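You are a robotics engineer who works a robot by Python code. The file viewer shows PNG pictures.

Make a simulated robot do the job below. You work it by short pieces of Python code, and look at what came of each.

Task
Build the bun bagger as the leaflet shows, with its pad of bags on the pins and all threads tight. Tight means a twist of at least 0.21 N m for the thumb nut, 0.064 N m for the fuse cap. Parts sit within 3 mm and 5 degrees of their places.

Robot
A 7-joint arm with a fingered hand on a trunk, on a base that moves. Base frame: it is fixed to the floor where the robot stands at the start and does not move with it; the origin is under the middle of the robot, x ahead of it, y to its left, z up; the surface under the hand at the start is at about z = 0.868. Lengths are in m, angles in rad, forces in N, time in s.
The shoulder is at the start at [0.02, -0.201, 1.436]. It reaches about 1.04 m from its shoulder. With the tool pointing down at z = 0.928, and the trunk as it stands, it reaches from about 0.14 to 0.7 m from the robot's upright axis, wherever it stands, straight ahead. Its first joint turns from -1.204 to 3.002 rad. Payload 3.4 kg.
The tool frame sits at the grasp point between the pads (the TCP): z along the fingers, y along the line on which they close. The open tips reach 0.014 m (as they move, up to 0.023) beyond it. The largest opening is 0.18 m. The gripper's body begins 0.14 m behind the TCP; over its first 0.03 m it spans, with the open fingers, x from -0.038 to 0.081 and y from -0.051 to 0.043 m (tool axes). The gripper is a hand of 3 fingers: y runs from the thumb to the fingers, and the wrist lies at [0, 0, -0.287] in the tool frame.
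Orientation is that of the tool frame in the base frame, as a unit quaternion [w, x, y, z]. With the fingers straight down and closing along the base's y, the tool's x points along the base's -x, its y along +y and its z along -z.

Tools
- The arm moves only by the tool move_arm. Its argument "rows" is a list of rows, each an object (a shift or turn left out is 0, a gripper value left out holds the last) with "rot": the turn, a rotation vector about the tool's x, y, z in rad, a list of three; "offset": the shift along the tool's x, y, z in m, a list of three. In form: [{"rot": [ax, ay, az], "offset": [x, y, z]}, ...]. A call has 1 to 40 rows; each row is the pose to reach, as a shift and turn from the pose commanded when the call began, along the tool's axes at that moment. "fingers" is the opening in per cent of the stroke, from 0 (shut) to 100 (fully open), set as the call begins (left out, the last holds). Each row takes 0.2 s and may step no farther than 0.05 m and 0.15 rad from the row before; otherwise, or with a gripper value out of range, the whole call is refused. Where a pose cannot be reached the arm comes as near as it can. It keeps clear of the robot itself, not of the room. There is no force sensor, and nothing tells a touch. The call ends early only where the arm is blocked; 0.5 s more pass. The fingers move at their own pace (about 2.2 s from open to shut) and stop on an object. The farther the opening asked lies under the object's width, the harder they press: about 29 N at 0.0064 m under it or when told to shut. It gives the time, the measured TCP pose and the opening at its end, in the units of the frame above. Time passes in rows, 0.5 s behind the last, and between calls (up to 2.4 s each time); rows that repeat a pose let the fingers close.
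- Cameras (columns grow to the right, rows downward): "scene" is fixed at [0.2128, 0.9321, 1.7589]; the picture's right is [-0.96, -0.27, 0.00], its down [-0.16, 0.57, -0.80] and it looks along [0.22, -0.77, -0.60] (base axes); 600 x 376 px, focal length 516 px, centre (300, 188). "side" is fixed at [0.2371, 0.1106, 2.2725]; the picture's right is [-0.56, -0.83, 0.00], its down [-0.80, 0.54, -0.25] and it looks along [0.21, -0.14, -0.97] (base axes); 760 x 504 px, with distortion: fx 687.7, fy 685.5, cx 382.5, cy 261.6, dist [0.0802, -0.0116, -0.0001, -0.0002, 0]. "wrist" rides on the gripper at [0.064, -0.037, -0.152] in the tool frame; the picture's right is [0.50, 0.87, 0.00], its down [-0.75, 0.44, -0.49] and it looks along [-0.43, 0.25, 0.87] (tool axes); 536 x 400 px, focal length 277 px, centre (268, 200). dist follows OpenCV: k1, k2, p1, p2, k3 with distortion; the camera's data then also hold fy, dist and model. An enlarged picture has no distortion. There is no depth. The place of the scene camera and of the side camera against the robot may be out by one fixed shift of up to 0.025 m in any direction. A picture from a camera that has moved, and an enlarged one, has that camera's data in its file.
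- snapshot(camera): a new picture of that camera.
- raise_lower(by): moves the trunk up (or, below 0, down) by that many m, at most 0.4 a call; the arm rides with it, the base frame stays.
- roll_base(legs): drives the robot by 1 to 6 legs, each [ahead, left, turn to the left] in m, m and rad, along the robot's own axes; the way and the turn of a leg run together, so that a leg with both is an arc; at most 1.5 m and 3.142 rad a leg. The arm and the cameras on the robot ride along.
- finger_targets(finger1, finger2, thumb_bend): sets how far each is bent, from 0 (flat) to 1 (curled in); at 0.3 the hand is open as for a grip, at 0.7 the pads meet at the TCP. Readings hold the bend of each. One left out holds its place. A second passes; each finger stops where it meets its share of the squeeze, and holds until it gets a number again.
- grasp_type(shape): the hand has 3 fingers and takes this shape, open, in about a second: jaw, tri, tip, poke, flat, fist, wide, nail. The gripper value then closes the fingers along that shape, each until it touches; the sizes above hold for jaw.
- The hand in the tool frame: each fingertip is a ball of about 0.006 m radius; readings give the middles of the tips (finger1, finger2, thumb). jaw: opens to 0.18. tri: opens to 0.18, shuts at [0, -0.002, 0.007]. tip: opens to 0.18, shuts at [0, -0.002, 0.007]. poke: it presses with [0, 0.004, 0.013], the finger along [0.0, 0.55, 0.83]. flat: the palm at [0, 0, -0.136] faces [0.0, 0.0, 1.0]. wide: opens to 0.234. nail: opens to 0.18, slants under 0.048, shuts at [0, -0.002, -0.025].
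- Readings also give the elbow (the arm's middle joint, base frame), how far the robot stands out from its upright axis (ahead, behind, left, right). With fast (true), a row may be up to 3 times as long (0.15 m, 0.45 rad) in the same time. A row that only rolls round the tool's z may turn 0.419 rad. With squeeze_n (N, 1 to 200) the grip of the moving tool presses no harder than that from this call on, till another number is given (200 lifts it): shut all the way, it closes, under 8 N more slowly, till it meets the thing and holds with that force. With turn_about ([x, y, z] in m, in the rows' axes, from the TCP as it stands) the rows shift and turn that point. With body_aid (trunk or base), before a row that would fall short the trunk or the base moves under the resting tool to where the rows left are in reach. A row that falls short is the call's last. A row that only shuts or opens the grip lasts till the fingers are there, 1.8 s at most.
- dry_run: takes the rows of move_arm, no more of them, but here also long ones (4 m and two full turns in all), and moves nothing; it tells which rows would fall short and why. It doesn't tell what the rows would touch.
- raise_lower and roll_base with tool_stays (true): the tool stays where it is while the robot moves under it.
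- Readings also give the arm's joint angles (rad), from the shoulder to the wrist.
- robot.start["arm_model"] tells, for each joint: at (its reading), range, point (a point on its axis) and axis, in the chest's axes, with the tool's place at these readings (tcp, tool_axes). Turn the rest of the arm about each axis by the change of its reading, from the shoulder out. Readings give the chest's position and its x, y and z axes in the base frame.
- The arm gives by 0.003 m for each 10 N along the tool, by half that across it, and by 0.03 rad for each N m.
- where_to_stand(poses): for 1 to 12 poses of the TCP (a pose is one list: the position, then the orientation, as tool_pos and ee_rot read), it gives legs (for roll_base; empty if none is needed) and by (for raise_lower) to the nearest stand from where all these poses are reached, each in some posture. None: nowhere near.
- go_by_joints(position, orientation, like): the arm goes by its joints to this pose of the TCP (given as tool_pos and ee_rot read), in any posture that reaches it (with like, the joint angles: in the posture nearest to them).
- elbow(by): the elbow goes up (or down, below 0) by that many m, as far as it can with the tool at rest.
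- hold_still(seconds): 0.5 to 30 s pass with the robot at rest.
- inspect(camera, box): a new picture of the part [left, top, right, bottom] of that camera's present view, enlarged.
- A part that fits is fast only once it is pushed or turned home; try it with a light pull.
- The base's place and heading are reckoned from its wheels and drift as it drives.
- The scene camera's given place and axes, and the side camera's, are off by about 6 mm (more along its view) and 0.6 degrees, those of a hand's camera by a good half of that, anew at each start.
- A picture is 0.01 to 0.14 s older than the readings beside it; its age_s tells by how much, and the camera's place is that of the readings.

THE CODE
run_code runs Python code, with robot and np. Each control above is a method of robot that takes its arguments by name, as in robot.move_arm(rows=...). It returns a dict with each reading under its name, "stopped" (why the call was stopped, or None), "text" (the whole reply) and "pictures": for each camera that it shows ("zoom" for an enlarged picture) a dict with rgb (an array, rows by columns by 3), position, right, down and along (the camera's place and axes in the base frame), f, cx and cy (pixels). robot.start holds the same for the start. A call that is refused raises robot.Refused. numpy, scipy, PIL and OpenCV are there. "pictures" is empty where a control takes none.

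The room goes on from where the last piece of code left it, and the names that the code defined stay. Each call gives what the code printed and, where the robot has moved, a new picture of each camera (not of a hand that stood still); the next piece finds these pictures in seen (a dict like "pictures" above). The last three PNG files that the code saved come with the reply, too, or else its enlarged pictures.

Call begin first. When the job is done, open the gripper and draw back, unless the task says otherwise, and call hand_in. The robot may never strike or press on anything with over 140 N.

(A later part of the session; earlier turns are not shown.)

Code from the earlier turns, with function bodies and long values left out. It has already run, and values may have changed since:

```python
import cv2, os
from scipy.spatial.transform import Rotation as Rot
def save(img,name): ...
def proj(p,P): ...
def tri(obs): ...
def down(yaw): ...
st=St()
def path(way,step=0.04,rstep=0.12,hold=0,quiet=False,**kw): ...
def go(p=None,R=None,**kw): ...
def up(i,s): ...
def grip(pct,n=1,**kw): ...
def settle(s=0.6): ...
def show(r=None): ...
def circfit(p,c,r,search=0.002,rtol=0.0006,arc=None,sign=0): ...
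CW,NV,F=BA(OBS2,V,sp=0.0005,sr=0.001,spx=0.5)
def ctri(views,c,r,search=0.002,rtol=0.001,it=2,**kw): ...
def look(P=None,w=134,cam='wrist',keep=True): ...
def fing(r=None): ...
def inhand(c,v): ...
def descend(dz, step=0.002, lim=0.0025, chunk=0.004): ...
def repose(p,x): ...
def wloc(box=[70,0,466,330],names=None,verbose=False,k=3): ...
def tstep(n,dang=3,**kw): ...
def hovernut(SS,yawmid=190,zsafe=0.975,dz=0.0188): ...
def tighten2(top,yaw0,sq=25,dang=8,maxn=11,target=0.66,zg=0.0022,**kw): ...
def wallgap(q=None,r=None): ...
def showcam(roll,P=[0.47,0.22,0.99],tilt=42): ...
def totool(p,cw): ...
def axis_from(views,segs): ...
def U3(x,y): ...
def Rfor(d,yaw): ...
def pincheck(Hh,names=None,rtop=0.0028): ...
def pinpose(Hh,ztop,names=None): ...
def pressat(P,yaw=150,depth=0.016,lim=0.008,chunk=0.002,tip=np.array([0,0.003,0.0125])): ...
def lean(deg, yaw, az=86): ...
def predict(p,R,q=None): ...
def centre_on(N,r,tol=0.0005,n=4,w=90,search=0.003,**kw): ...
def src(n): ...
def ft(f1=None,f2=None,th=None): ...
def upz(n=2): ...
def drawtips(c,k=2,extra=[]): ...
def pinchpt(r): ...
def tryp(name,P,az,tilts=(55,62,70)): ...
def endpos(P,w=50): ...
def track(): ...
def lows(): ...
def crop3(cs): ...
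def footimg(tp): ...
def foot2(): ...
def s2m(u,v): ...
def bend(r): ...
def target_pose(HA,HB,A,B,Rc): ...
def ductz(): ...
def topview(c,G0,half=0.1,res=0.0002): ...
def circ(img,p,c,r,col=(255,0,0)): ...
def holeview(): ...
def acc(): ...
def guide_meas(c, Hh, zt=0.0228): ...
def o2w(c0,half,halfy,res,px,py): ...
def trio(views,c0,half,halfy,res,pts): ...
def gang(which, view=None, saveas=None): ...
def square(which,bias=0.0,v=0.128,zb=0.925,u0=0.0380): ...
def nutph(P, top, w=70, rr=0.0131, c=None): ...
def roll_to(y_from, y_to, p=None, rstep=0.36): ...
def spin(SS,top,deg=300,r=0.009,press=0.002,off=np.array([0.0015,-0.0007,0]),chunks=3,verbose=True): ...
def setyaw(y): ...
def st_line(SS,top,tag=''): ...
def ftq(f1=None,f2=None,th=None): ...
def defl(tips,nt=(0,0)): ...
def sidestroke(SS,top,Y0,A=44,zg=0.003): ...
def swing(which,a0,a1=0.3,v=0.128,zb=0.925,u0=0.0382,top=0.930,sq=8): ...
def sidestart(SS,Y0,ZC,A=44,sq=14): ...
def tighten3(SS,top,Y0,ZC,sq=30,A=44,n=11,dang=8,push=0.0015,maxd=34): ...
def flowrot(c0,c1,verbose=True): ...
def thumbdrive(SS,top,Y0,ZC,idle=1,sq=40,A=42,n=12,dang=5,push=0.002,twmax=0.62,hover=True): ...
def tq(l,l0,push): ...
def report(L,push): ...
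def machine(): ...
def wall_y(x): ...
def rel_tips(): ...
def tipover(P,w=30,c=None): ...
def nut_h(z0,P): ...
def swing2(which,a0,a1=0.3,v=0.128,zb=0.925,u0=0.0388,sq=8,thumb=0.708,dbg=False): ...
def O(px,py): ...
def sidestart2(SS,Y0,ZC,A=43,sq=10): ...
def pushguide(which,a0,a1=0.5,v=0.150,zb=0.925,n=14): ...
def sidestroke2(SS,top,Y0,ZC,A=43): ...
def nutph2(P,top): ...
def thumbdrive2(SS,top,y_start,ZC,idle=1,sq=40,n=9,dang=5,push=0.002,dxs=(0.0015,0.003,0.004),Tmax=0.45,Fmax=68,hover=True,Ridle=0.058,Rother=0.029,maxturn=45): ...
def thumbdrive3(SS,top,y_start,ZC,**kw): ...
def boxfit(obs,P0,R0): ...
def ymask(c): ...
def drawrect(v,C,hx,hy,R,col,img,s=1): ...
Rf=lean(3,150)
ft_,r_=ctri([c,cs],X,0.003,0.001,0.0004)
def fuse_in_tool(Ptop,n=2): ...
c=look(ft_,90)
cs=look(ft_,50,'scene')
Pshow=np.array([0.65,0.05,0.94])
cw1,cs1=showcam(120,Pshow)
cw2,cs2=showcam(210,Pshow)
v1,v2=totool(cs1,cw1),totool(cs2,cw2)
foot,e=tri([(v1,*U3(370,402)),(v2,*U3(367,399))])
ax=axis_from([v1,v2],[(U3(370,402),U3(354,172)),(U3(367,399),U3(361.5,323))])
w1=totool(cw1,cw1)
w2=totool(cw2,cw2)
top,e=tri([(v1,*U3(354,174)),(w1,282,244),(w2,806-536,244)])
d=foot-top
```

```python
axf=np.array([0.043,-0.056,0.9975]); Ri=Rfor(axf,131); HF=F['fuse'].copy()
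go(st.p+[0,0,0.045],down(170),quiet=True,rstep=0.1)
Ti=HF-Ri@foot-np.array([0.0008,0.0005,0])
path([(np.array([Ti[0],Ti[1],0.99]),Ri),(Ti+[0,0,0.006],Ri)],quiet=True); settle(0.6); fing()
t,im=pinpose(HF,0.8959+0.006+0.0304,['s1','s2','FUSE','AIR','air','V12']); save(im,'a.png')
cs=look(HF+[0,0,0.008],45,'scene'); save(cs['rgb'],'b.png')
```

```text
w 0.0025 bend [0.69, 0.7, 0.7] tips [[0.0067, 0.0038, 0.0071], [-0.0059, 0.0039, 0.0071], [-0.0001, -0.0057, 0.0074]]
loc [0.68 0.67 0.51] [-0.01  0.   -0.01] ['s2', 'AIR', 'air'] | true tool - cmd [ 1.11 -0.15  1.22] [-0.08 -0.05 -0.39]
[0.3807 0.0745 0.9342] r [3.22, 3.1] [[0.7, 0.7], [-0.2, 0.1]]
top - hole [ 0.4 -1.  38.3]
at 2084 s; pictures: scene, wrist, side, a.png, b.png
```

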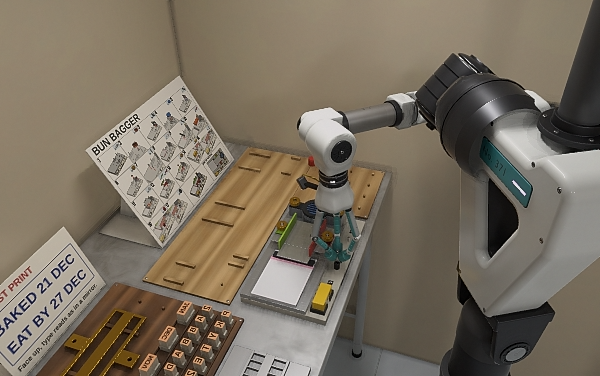

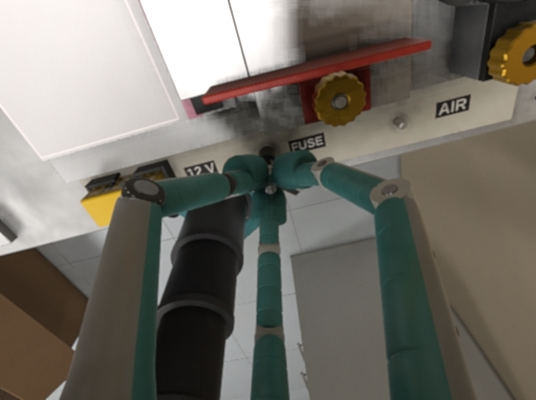

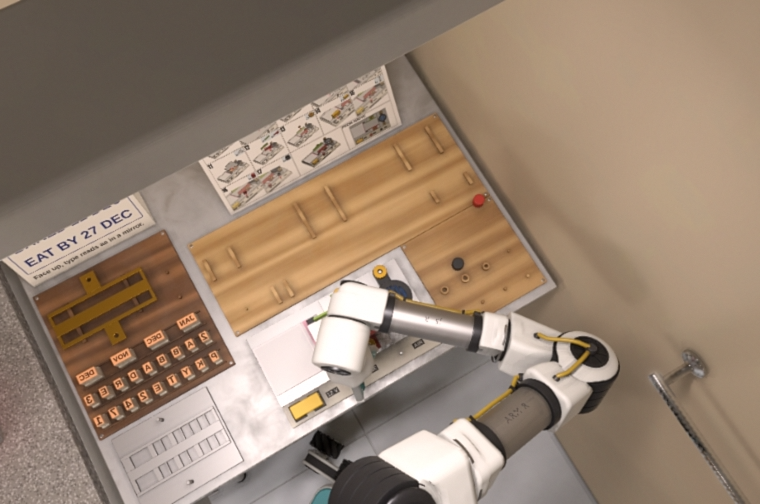

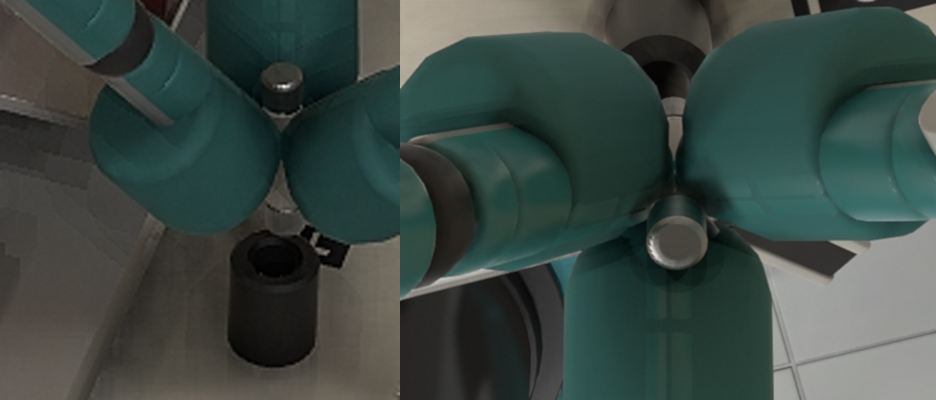

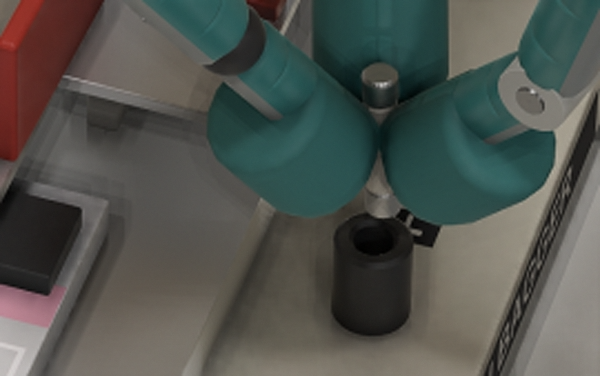

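```python
def fuseviews(zf,dx=0,dy=0):
    cl=wloc([0,40,536,330],['s1','s2','FUSE','AIR','air','V12']); c=repose(look(HF+[0,0,0.008],60),cl['x']); cs=look(HF+[0,0,0.008],45,'scene')
    out=[]
    for v,s,h in ((c,2,130),(cs,4,65)):
        u=proj(v,HF+[0,0,0.004])[0]; x0,y0=int(u[0])-h,int(u[1])-h
        g=(255*(v['rgb']/255.)**0.6).astype(np.uint8); im=up(g[y0:y0+2*h,x0:x0+2*h],s)
        th=np.radians(np.arange(0,361,6))
        for C,r,col in ((HF,0.0034,(0,255,0)),(HF,0.0070,(0,255,0)),([HF[0]+dx,HF[1]+dy,zf],0.003,(255,0,0)),([HF[0]+dx,HF[1]+dy,zf+0.006],0.003,(255,255,0))):
            uv=(proj(v,np.array(C)+np.stack([np.cos(th),np.sin(th),0*th],1)*r)-[x0,y0])*s-0.5
            cv2.polylines(im,[np.round(uv*16).astype(np.int32)],False,col,1,cv2.LINE_AA,4)
        out.append(np.vstack([up(g[y0:y0+2*h,x0:x0+2*h],s),im]))
    return c,cs,np.hstack(out)
c,cs,im=fuseviews(0.9035); save(im,'a.png')
```

```text
loc [0.67 0.67 0.56] [-0.01  0.   -0.  ] ['s2', 'AIR'] | true tool - cmd [ 1.09 -0.14  1.28] [-0.07 -0.05 -0.39]
at 2084 s; pictures: a.png
```

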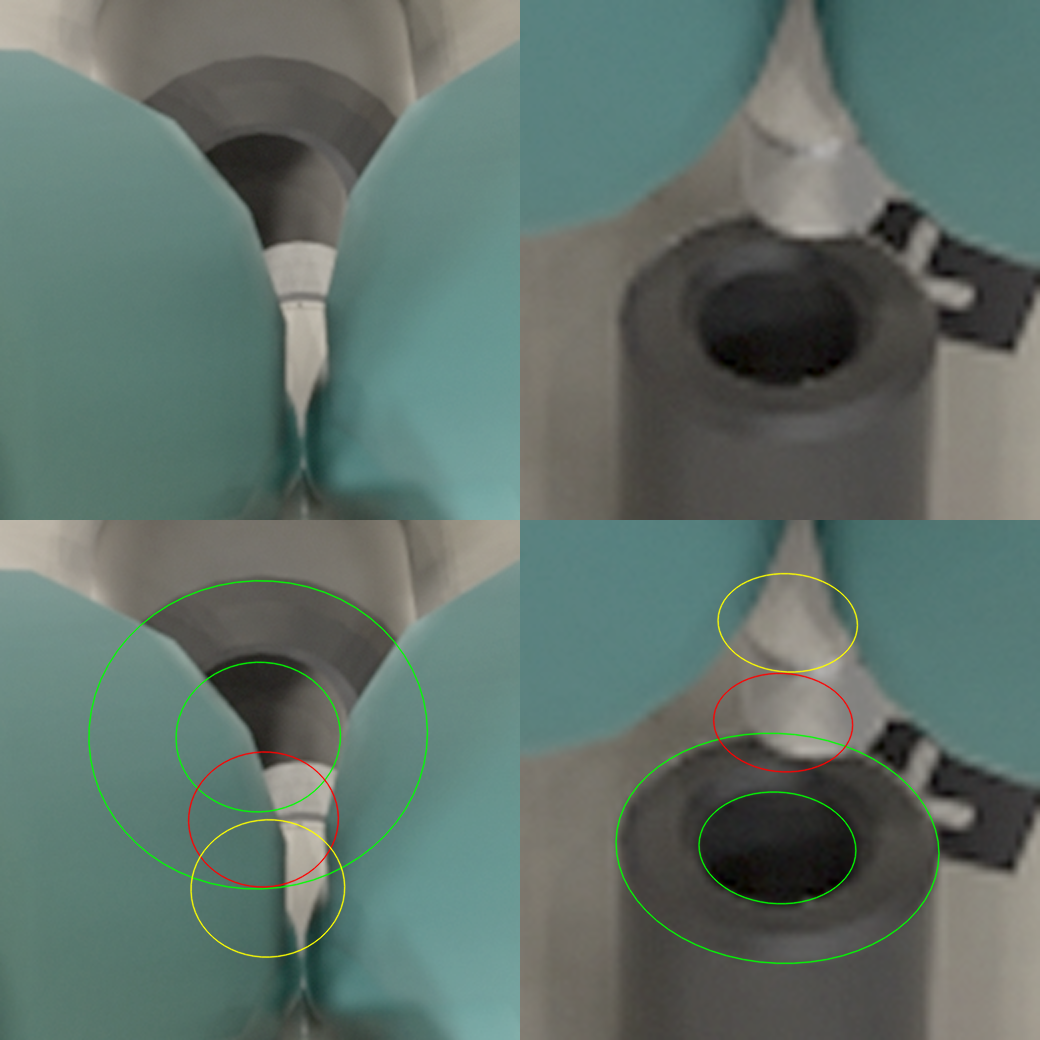

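```python
ftW=HF+[-0.001,-0.0013,0.0077]
dR=Rot.from_rotvec(np.radians([0.4,-2.2,0])).as_matrix()
go(HF+[0,0,0.0025]+dR@(st.p-ftW),dR@st.R,step=0.003,quiet=True); settle(0.6); fing()
c,cs,im=fuseviews(0.8959+0.0025); save(im,'a.png')
```

```text
w 0.0025 bend [0.69, 0.7, 0.7] tips [[0.0067, 0.0038, 0.0071], [-0.0059, 0.0039, 0.0071], [-0.0001, -0.0057, 0.0074]]
loc [ 1.17 -0.29  0.01] [-0.    0.01 -0.03] ['s2', 'AIR'] | true tool - cmd [ 0.95 -0.07  0.94] [-0.33  0.09 -0.33]
at 2085 s; pictures: scene, wrist, side, a.png
```

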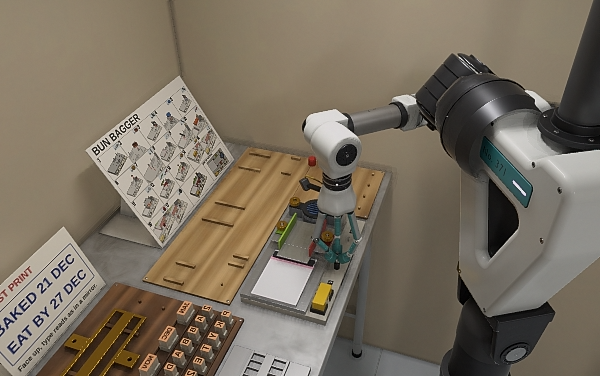

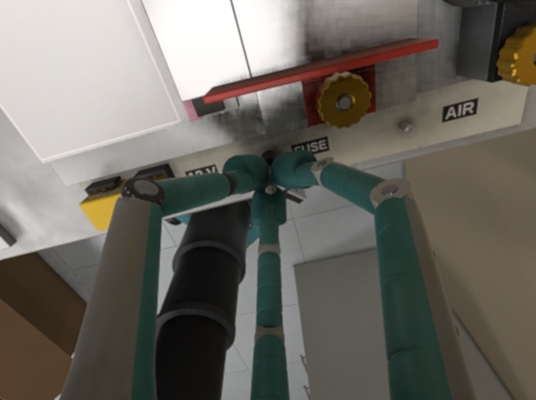

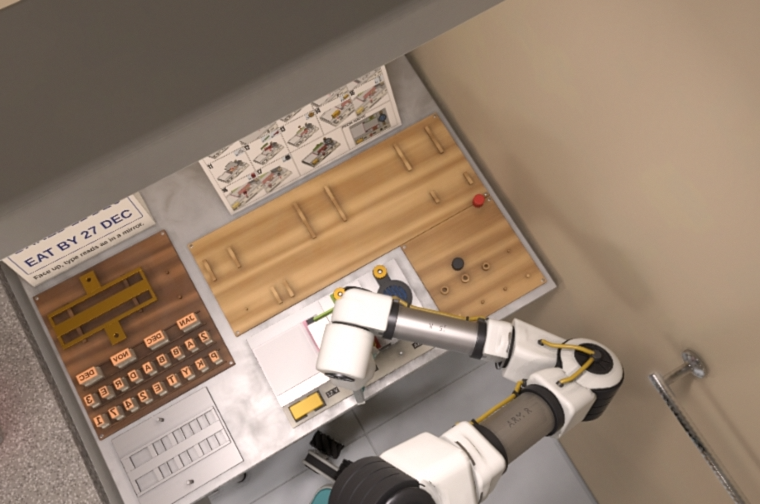

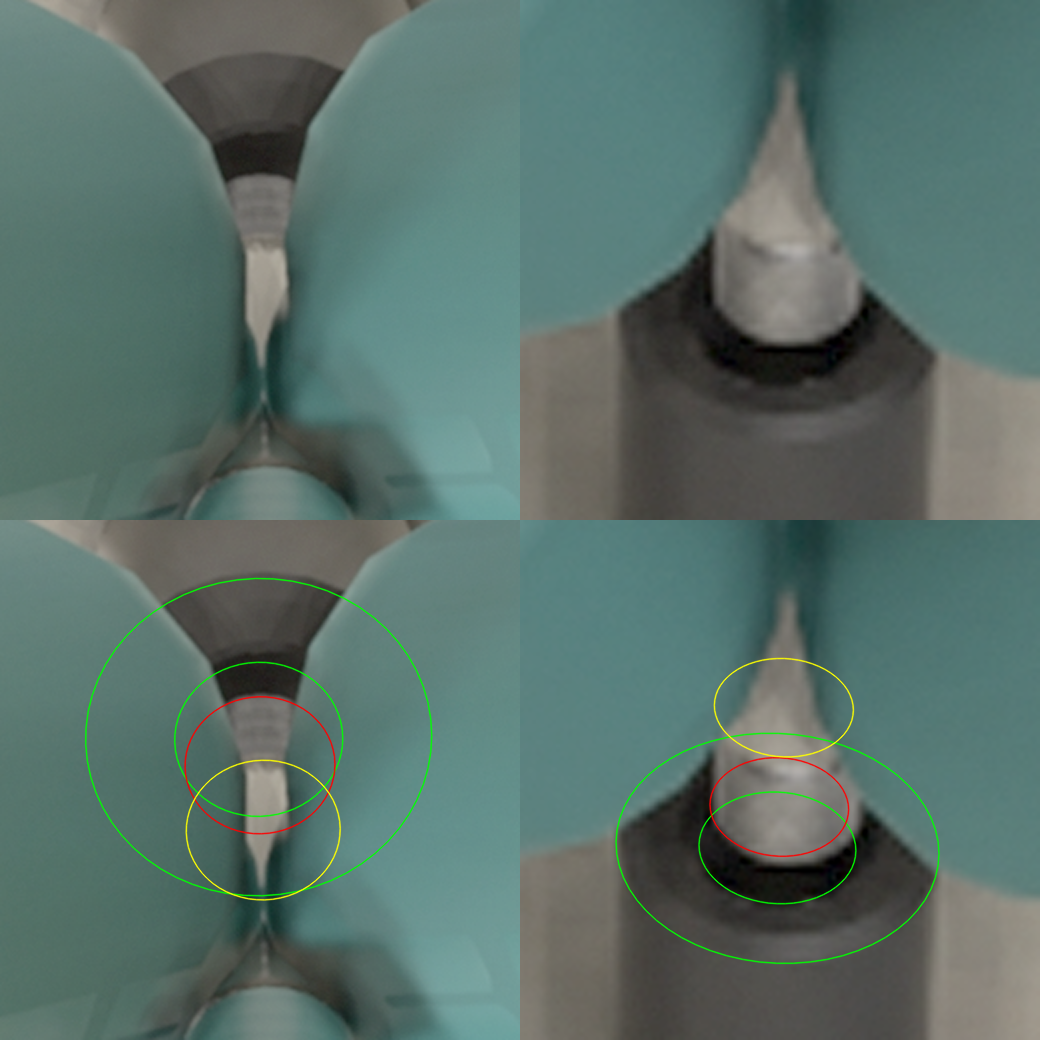

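```python
go(st.p+[0.0002,0,0],quiet=True)
ims=[]
for k in range(3):
    ok=descend(0.0043,step=0.0012,lim=0.0032,chunk=0.0043); ims.append(look(HF+[0,0,0.008],45,'scene')['rgb'][:,150:450])
    if not ok: break
fing(); c=look(st.p,90); save(np.hstack(ims+[c['rgb'][:376]]),'a.png')
```

```text
z cmd 0.9219 held up 1.3 mm, xy err [-0.3  0. ] rot [-0.27  0.13 -0.29] w 0.0014
  z cmd 0.9176 held up -0.1 mm, xy err [0.7 1.8] rot [-0.3  -0.02 -0.4 ] w 0.0009
  z cmd 0.9133 held up 0.7 mm, xy err [0.5 0.1] rot [-0.21  0.04 -0.25] w 0.0008
w 0.0008 bend [0.7, 0.71, 0.71] tips [[0.0051, 0.0015, 0.0062], [-0.0038, 0.0011, 0.0059], [-0.0001, -0.0049, 0.0064]]
at 2089 s; pictures: scene, wrist, side, a.png
```

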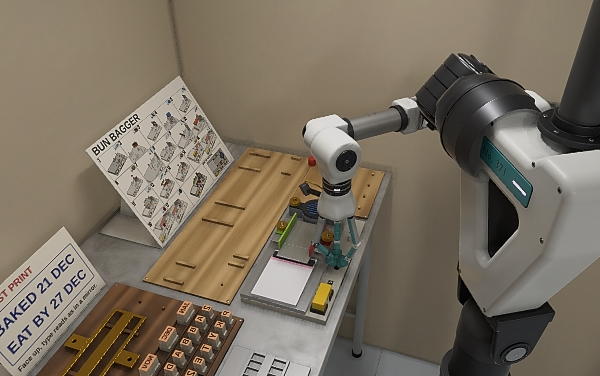

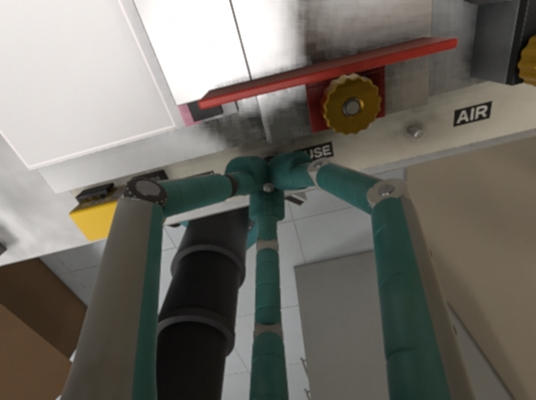

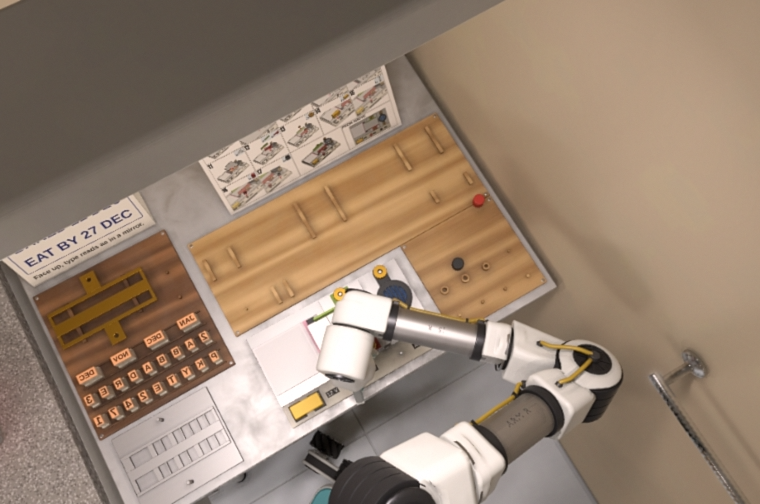

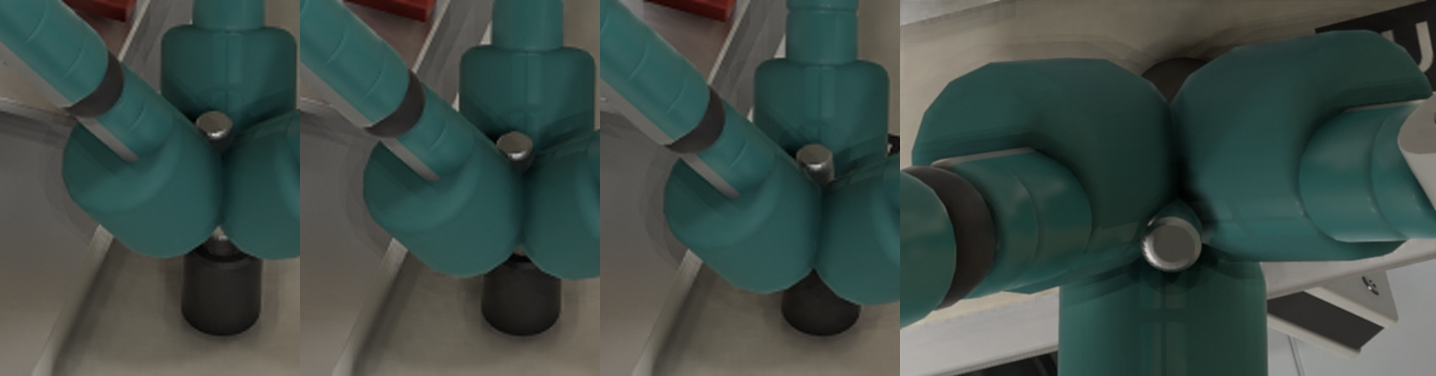

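```python
t,im=pinpose(HF,0.918,['s1','s2','FUSE','AIR','air','V12']); save(im,'a.png')
```

```text
loc [0.06 0.77 1.42] [-0.01  0.01  0.  ] ['s2', 'AIR'] | true tool - cmd [0.51 0.88 2.14] [-0.22  0.05 -0.25]
[0.3821 0.0772 0.9174] r [3.2, 3.02] [[1.2, 1.2], [-0.4, 0.2]]
top - hole [ 1.8  1.7 21.4]
at 2089 s; pictures: a.png
```

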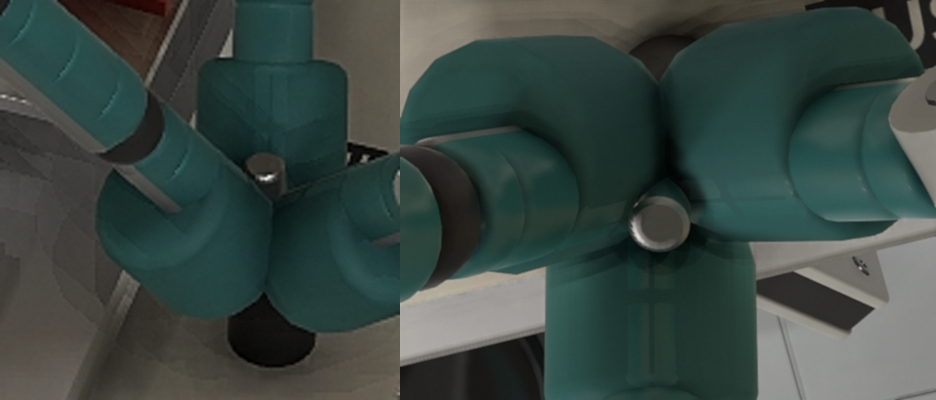

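```python
go(st.p+[-0.0012,-0.0012,0],step=0.001,quiet=True)
grip(14,2,squeeze_n=4); settle(0.6); fing()
go(st.p+[0,0,0.012],step=0.006,quiet=True); settle(0.5)
t,im=pinpose(HF,0.914,['s1','s2','FUSE','AIR','air','V12']); save(im,'a.png')
```

```text
w 0.0226 bend [0.65, 0.65, 0.65] tips [[0.0162, 0.0087, 0.0082], [-0.0156, 0.0091, 0.0068], [-0.0002, -0.0186, 0.0081]]
loc [1.29 1.59 0.31] [-0.   -0.02  0.04] ['s2', 'AIR'] | true tool - cmd [0.43 1.72 1.79] [-0.26 -0.04 -0.33]
[0.3803 0.0755 0.9098] r [3.15, 2.84] [[2.3, 2.3], [-0.9, 0.4]]
top - hole [-0.  -0.  13.9]
at 2093 s; pictures: scene, wrist, side, a.png
```

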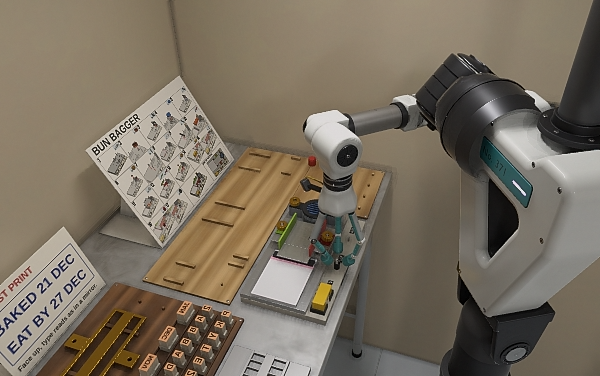

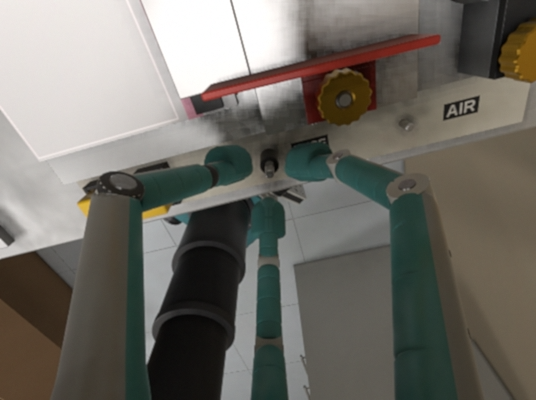

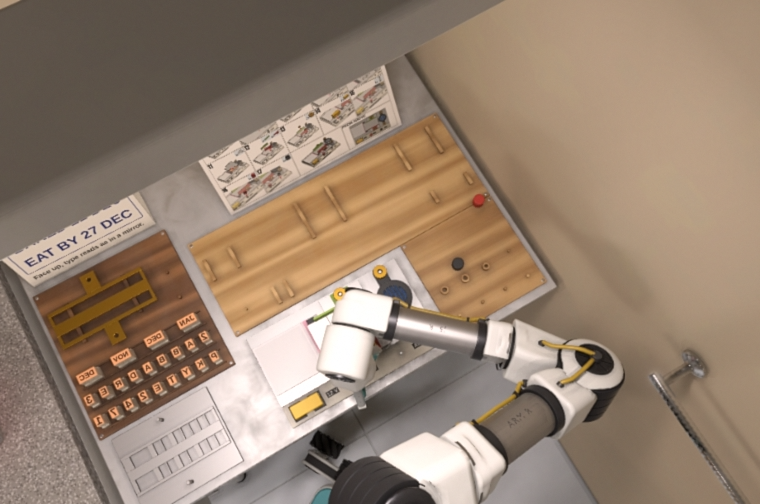

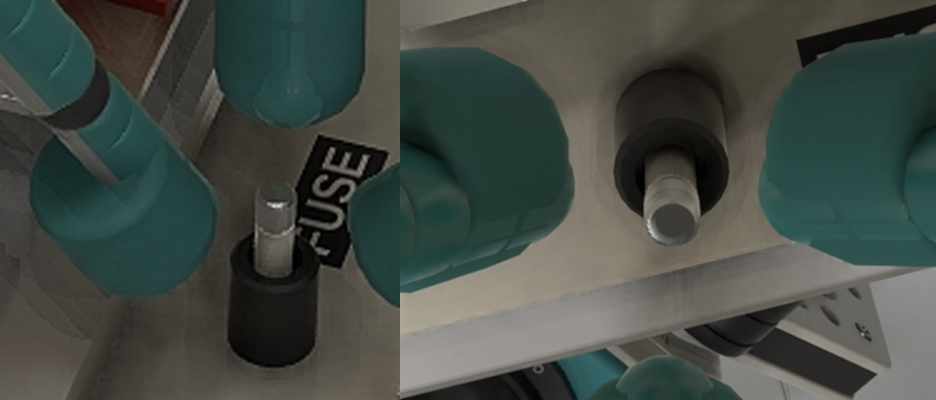

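```python
go(st.p+[0,0,0.012],down(131),quiet=True)
im=pressat(HF+[0,0,0.0139+0.004],yaw=131,depth=0.012,lim=0.004,chunk=0.0015)
grip(14,2,squeeze_n=10); go(st.p+[0,0,0.0],quiet=True); settle(0.5)
t,im2=pinpose(HF,0.910,['s1','s2','FUSE','AIR','air','V12']); save(np.hstack([im,im2[:376]]),'a.png')
```

```text
w 0.0001 bend [0.71, 0.71, 0.72] tips [[0.0028, 0.0052, 0.0068], [-0.0037, 0.0026, 0.007], [-0.0007, -0.002, 0.0067]]
  cmd 0.9268 up 1.3 tipz 0.9153 xy [-0.2  0.3] w 0.0001 [[3.0, 5.0, 7.0], [-4.0, 3.0, 7.0], [-1.0, -2.0, 7.0]]
  cmd 0.9253 up 0.9 tipz 0.9134 xy [0.1 0.7] w 0.0001 [[3.0, 5.0, 7.0], [-4.0, 3.0, 7.0], [-1.0, -2.0, 7.0]]
  cmd 0.9238 up 3.1 tipz 0.9141 xy [-0.5  0.8] w 0.0001 [[3.0, 5.0, 7.0], [-4.0, 3.0, 7.0], [-1.0, -2.0, 7.0]]
  cmd 0.9223 up 4.2 tipz 0.9137 xy [-0.2  0.4] w 0.0001 [[3.0, 5.0, 7.0], [-4.0, 3.0, 7.0], [-1.0, -2.0, 7.0]]
loc [ 1.18 -0.52  1.48] [-0.03 -0.02  0.05] ['s2', 'AIR'] | true tool - cmd [0.42 1.49 2.7 ] [-0.05 -0.07 -0.31]
[0.3802 0.0755 0.91  ] r [2.88, 2.95] [[1.3, 1.4], [-0.6, 0.2]]
top - hole [-0.1 -0.  14.1]
at 2103 s; pictures: scene, wrist, side, a.png
```

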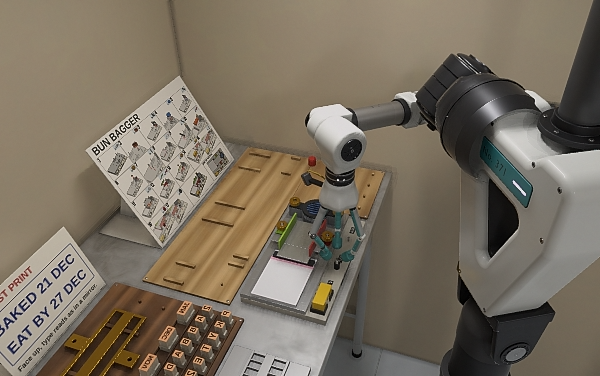

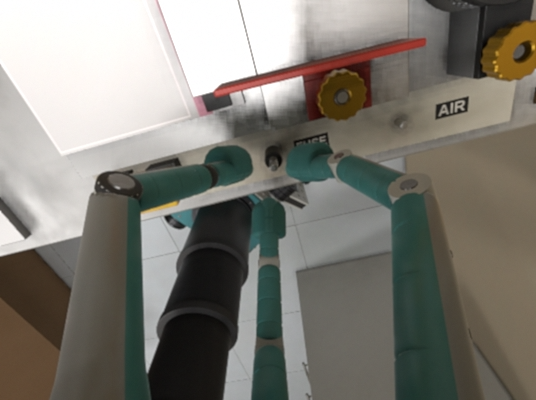

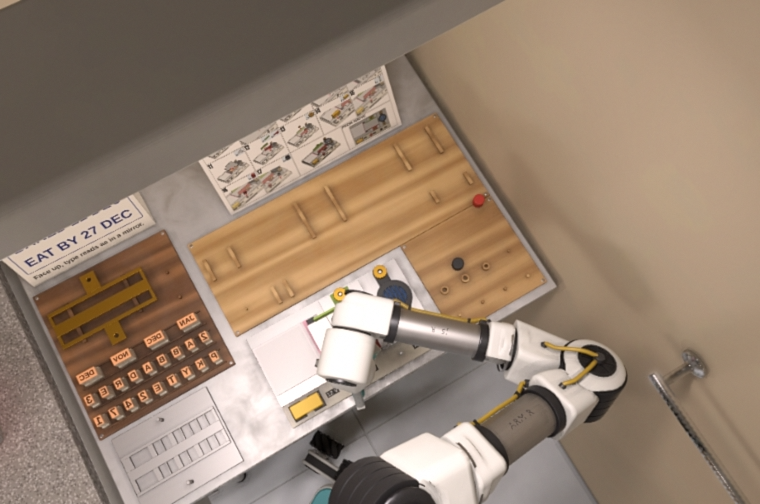

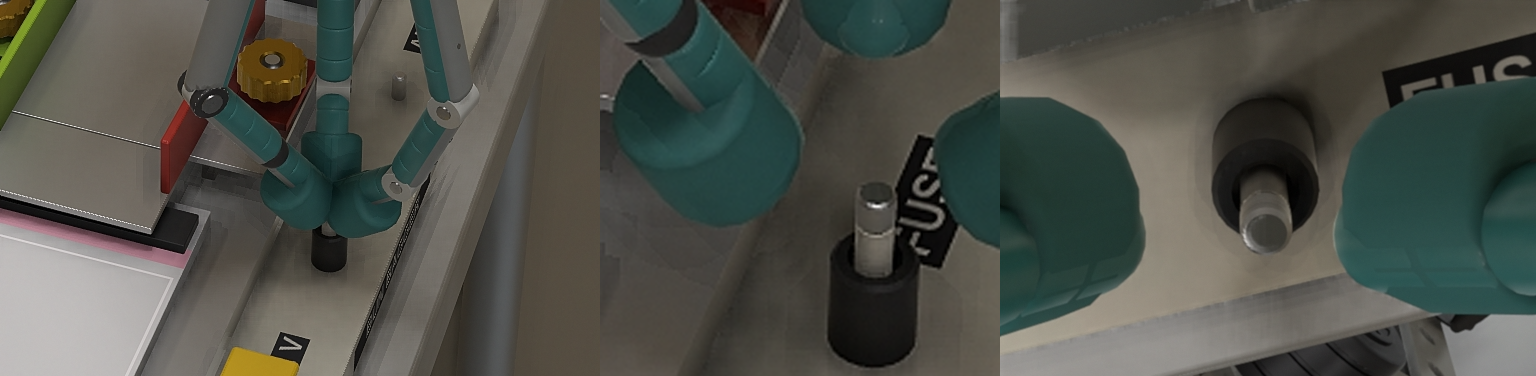

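```python
go(st.p+[0,0,0.05],quiet=True); path([(np.array([0.50,-0.05,0.99]),down(150)),(np.array([0.55,-0.20,0.985]),lean(8,170))],quiet=True); grip(26,1); settle(0.5); show()
CP=F['cap']
for ln in (12,14,16):
  for yw in (150,176,206):
    print(ln,yw,end=' '); predict(CP+[0,0,-0.002],lean(ln,yw))
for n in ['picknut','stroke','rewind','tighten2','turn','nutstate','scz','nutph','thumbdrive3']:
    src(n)
```

```text
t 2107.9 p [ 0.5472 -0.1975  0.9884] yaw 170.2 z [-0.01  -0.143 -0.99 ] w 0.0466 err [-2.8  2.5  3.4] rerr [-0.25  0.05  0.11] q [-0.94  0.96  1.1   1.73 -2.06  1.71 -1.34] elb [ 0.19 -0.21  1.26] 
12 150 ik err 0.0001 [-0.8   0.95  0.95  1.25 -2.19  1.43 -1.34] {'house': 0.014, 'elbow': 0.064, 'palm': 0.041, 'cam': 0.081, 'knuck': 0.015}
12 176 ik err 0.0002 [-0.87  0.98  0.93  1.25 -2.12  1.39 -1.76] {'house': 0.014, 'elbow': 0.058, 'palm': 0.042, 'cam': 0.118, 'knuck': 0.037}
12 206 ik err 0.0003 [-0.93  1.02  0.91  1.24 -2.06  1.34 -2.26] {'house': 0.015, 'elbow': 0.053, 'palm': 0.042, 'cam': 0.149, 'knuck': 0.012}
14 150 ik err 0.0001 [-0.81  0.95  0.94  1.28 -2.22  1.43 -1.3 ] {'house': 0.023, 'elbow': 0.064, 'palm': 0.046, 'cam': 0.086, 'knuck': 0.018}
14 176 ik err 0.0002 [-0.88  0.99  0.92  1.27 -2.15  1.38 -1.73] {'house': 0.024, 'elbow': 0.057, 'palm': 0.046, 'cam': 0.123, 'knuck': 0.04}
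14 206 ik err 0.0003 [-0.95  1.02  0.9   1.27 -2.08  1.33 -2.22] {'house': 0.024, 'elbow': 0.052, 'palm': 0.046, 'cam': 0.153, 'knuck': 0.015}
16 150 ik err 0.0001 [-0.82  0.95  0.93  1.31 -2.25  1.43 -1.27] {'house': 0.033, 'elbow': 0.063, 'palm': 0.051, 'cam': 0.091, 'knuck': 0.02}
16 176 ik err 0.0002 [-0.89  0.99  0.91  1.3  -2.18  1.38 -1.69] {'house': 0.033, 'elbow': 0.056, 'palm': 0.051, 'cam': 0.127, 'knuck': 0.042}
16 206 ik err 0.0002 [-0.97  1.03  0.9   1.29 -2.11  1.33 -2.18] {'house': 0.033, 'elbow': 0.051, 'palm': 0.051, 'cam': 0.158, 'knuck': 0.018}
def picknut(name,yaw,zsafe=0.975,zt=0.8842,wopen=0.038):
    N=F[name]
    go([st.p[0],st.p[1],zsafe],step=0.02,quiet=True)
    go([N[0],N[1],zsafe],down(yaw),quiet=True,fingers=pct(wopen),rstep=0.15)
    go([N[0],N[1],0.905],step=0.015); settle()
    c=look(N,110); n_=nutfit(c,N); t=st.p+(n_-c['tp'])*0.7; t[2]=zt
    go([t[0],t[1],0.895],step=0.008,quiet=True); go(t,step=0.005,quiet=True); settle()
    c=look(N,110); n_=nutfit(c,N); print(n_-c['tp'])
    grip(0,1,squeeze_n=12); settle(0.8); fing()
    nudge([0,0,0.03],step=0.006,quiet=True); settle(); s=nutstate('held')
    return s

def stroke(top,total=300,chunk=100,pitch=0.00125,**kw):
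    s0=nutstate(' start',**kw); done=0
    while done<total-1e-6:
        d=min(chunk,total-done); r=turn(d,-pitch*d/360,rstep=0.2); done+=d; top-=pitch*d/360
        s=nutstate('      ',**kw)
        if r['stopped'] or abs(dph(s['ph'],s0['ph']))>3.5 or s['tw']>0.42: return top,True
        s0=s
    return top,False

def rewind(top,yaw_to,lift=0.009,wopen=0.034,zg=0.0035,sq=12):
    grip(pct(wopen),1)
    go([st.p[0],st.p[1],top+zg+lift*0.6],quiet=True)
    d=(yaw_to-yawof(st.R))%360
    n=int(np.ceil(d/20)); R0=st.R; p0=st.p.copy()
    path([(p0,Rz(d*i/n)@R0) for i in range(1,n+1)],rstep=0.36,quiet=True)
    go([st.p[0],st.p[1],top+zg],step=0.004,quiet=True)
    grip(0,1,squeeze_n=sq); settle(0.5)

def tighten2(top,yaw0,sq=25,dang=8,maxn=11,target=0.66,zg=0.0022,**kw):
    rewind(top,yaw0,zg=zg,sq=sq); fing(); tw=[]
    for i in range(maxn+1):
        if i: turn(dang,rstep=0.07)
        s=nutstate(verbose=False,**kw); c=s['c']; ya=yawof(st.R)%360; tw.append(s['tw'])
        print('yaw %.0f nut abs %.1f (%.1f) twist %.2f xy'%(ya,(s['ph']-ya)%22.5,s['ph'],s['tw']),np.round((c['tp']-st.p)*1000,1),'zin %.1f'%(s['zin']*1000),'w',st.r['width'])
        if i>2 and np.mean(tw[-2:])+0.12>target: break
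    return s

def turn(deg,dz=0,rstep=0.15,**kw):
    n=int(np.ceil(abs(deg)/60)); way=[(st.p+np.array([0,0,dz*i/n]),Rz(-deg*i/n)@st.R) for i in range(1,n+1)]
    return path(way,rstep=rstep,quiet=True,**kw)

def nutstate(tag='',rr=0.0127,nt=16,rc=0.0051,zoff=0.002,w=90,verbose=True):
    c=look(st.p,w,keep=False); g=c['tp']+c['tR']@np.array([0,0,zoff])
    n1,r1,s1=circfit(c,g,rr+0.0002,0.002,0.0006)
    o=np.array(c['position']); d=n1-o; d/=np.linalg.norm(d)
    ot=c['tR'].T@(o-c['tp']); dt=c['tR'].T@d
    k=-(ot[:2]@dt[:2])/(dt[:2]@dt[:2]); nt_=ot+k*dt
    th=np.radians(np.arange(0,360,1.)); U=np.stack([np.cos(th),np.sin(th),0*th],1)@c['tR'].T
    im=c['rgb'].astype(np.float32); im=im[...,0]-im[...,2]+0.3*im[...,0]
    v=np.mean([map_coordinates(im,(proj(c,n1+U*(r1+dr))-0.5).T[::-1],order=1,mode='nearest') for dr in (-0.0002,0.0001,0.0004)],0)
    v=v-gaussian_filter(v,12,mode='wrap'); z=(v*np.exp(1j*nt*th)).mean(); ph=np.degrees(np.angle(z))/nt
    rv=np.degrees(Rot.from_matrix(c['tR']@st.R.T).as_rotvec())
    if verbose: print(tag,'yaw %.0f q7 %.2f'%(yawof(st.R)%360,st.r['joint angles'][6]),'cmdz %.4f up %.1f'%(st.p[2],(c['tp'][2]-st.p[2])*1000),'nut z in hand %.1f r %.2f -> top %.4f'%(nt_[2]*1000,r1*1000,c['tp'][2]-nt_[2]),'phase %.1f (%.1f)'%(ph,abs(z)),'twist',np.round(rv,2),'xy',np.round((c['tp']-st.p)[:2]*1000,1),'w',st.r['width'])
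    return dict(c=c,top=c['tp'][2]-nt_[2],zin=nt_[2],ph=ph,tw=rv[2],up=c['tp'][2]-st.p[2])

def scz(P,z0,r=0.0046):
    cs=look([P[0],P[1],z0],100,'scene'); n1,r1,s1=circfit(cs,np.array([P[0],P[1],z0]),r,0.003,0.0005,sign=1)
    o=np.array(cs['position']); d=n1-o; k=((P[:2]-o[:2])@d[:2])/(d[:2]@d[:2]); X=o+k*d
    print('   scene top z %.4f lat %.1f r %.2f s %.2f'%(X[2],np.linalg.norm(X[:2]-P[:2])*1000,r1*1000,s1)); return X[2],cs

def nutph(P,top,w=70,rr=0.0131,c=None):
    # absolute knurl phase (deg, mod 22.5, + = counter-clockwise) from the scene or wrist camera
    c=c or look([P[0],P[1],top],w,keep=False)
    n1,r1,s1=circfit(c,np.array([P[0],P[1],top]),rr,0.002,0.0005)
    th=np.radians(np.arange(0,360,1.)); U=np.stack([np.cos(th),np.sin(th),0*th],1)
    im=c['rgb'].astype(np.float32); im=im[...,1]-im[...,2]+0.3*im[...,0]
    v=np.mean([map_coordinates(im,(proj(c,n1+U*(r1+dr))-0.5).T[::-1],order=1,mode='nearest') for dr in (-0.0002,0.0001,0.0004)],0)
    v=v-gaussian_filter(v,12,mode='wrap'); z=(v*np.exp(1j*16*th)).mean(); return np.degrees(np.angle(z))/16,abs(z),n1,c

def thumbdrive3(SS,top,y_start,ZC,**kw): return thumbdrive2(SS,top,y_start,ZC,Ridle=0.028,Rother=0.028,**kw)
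at 2108 s; pictures: scene, wrist, side
```

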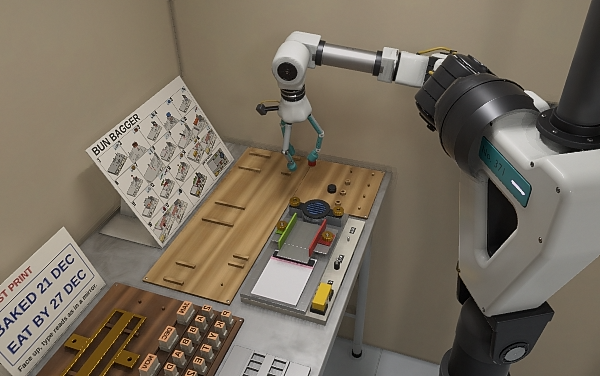

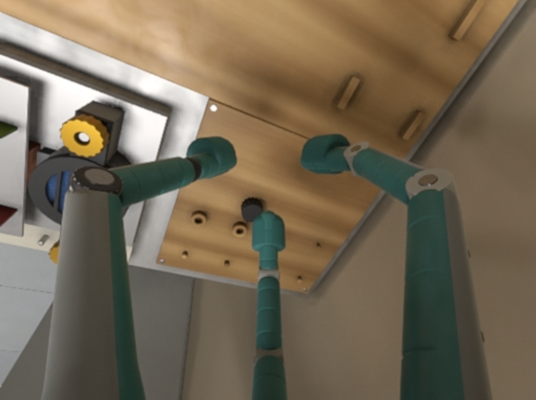

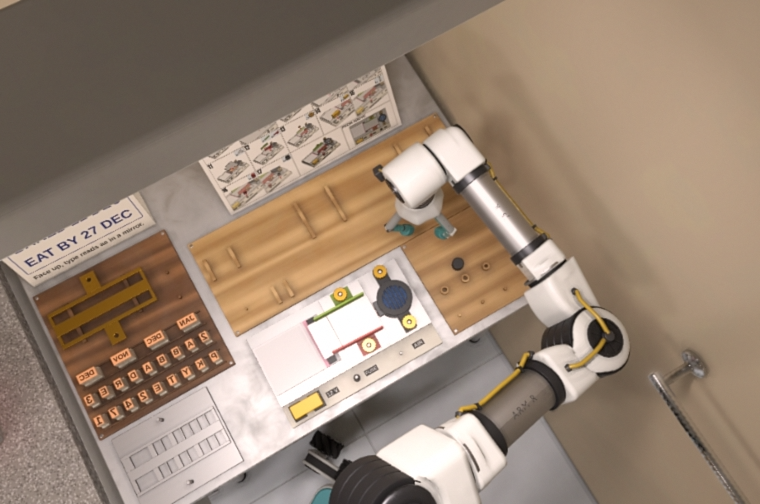

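```python
Rc=lean(14,176)
go([0.552,-0.25,0.96],Rc,quiet=True); 
Pc=CP-Rc[:,2]*0.04
go(Pc,Rc,step=0.025,quiet=True,fingers=22); settle(0.7); show(); print(wallgap()); fing()
c=look(CP-[0,0,0.01],90); cs=look(CP-[0,0,0.01],50,'scene')
cp,rcap=ctri([c,cs],CP,0.0105,0.003,0.0015)
save(np.hstack([circ(c['rgb'].copy(),c,cp,rcap,(0,255,0))[:376],circ(cs['rgb'].copy(),cs,cp,rcap,(0,255,0))]),'a.png')
```

```text
t 2110.9 p [ 0.5495 -0.3307  0.9303] yaw 175.7 z [-0.021 -0.24  -0.971] w 0.0398 err [-1.8  1.6  1.7] rerr [ 0.1   0.16 -0.29] q [-0.9   0.95  1.05  1.4  -2.19  1.52 -1.71] elb [ 0.2  -0.21  1.25] 
{'house': 0.036, 'elbow': 0.056, 'palm': 0.058, 'cam': 0.134, 'knuck': 0.052}
w 0.0398 bend [0.61, 0.61, 0.61] tips [[0.0235, 0.0137, 0.0071], [-0.0216, 0.0131, 0.0069], [-0.0002, -0.0256, 0.0065]]
[ 0.5477 -0.3438  0.8906] r [11.26, 11.41] [[-0.3, -1.0], [0.4, -0.3]]
at 2111 s; pictures: scene, wrist, side, a.png
```

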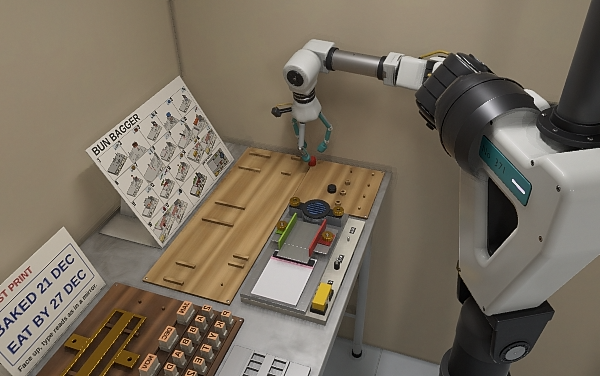

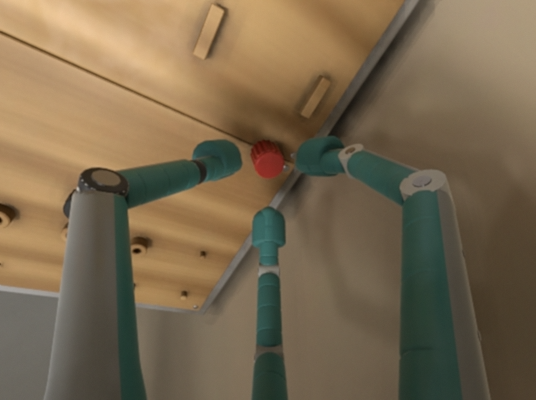

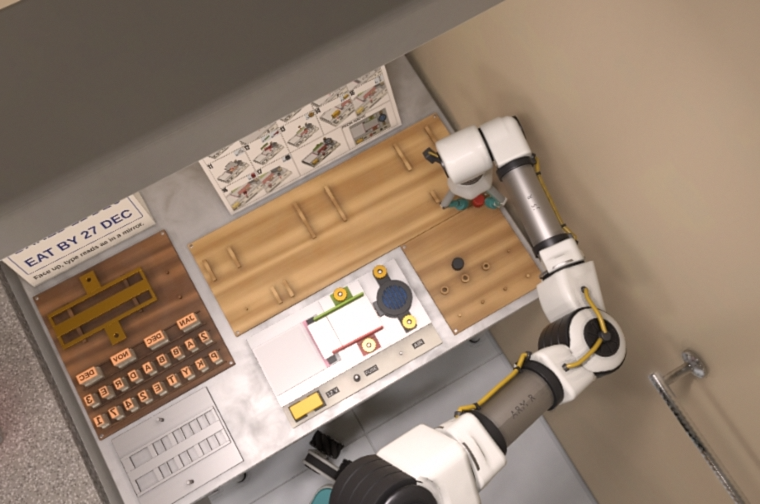

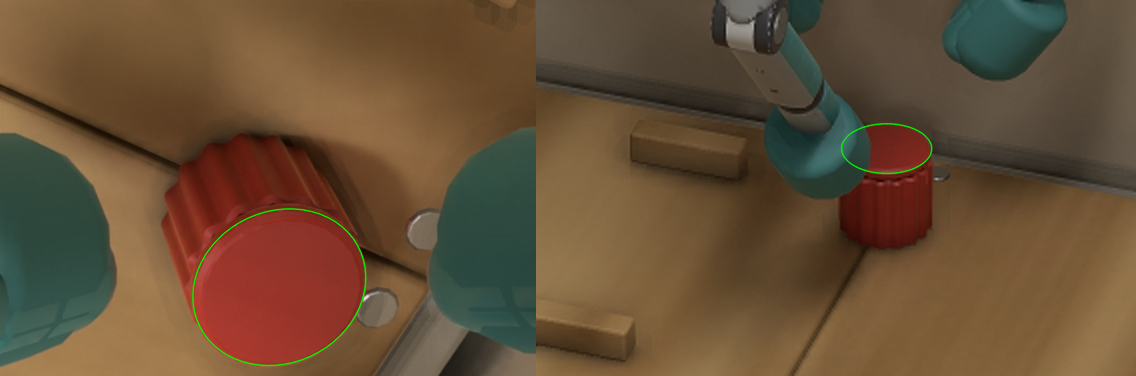

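```python
F['cap']=cp
Gc=np.array([cp[0],cp[1],0.8840]); Tc=Gc-Rc@np.array([0,0.0005,0.007])
e0=upz(3); print(e0*1000)
go(Tc-e0*0.7+[0,0,0.016],Rc,step=0.01,quiet=True); go(st.p+[0,0,-0.012],step=0.006,quiet=True); settle(0.6)
def capintool(cp,n=2,r=0.0113):
    o=[]
    for i in range(n):
        c=look(cp,110); t,_,s=circfit(c,np.array(cp),r,0.003,0.0004); o.append(np.r_[t-inhand(c,[0,0,0.007]),c['tp']-st.p])
    o=np.mean(o,0); print('cap top - ball plane centre',np.round(o[:3]*1000,1),'tool-cmd',np.round(o[3:]*1000,1)); return c,o
c,o=capintool(cp); cs=look(cp,60,'scene'); save(np.hstack([c['rgb'][:376],cs['rgb']]),'a.png'); print(wallgap())
```

```text
[-0.62557636  1.2419516   3.3354632 ]
cap top - ball plane centre [ 0.  -0.1  4. ] tool-cmd [-2.   0.4  1.1]
{'house': 0.025, 'elbow': 0.062, 'palm': 0.048, 'cam': 0.124, 'knuck': 0.042}
at 2114 s; pictures: scene, wrist, side, a.png
```

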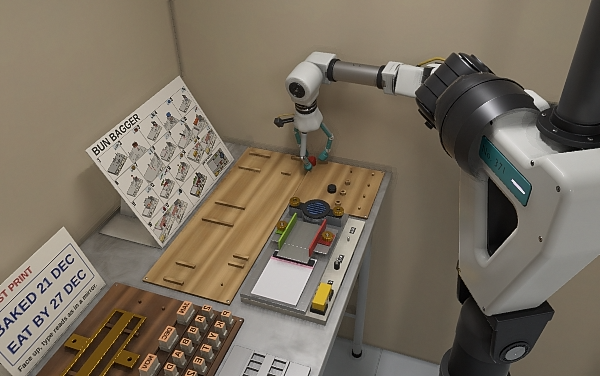

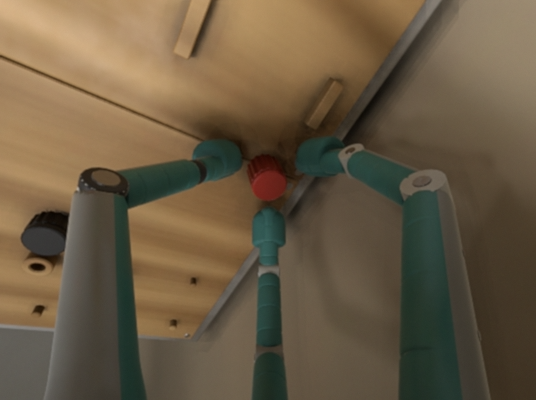

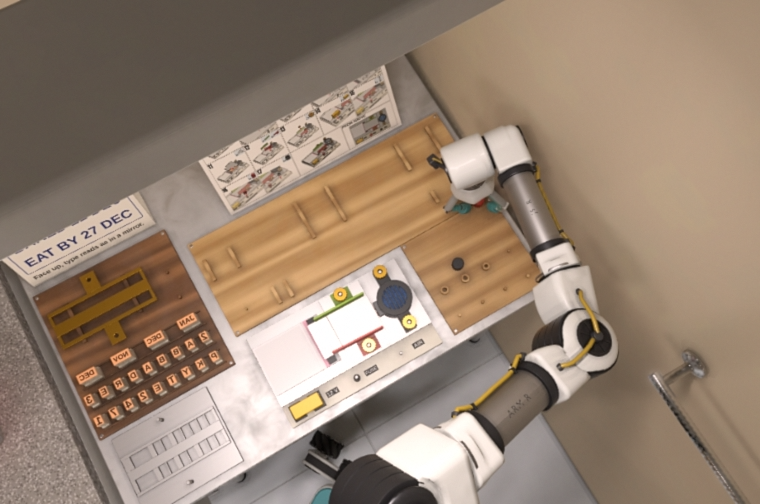

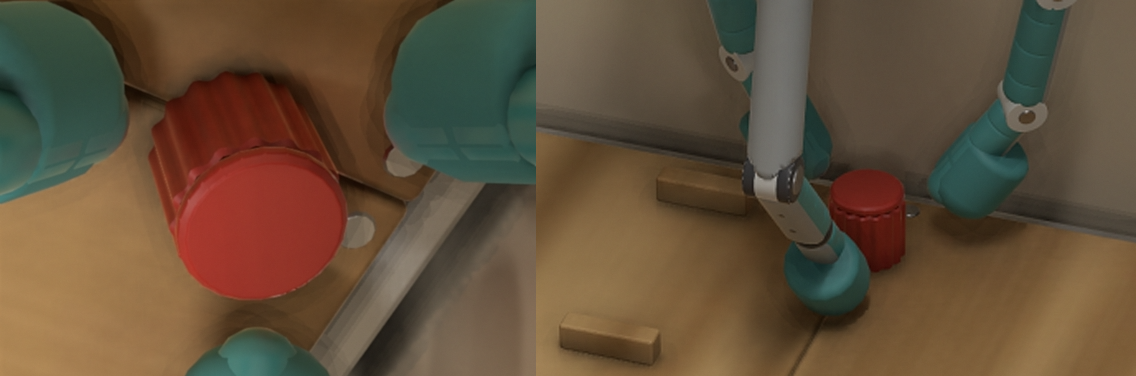

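```python
grip(17,1,squeeze_n=5); go(st.p+[0,0,-0.0035],step=0.002,quiet=True); settle(0.5); fing(); c,o=capintool(cp)
grip(0,2,squeeze_n=5); settle(0.5); fing()
ims=[look(cp,60,'scene')['rgb']]; ws=[look(cp,110)['rgb'][:376]]
go(st.p+[0,0.002,0.012],step=0.004,quiet=True); settle(0.5); fing()
ims.append(look(cp,60,'scene')['rgb']); ws.append(look(cp+[0,0,0.012],110)['rgb'][:376])
save(np.hstack([np.vstack(ws),np.vstack(ims)]),'a.png')
```

```text
w 0.0297 bend [0.63, 0.63, 0.63] tips [[0.0188, 0.0111, 0.0086], [-0.019, 0.0113, 0.0068], [-0.0001, -0.0219, 0.0077]]
cap top - ball plane centre [0.2 0.8 7.5] tool-cmd [-0.1 -1.1  1.1]
w 0.0205 bend [0.66, 0.65, 0.66] tips [[0.0141, 0.0076, 0.0068], [-0.0158, 0.0089, 0.0075], [0.0004, -0.0157, 0.0067]]
w 0.0199 bend [0.66, 0.65, 0.66] tips [[0.013, 0.0097, 0.0072], [-0.0158, 0.0089, 0.0075], [0.0004, -0.0157, 0.0067]]
at 2119 s; pictures: scene, wrist, side, a.png
```

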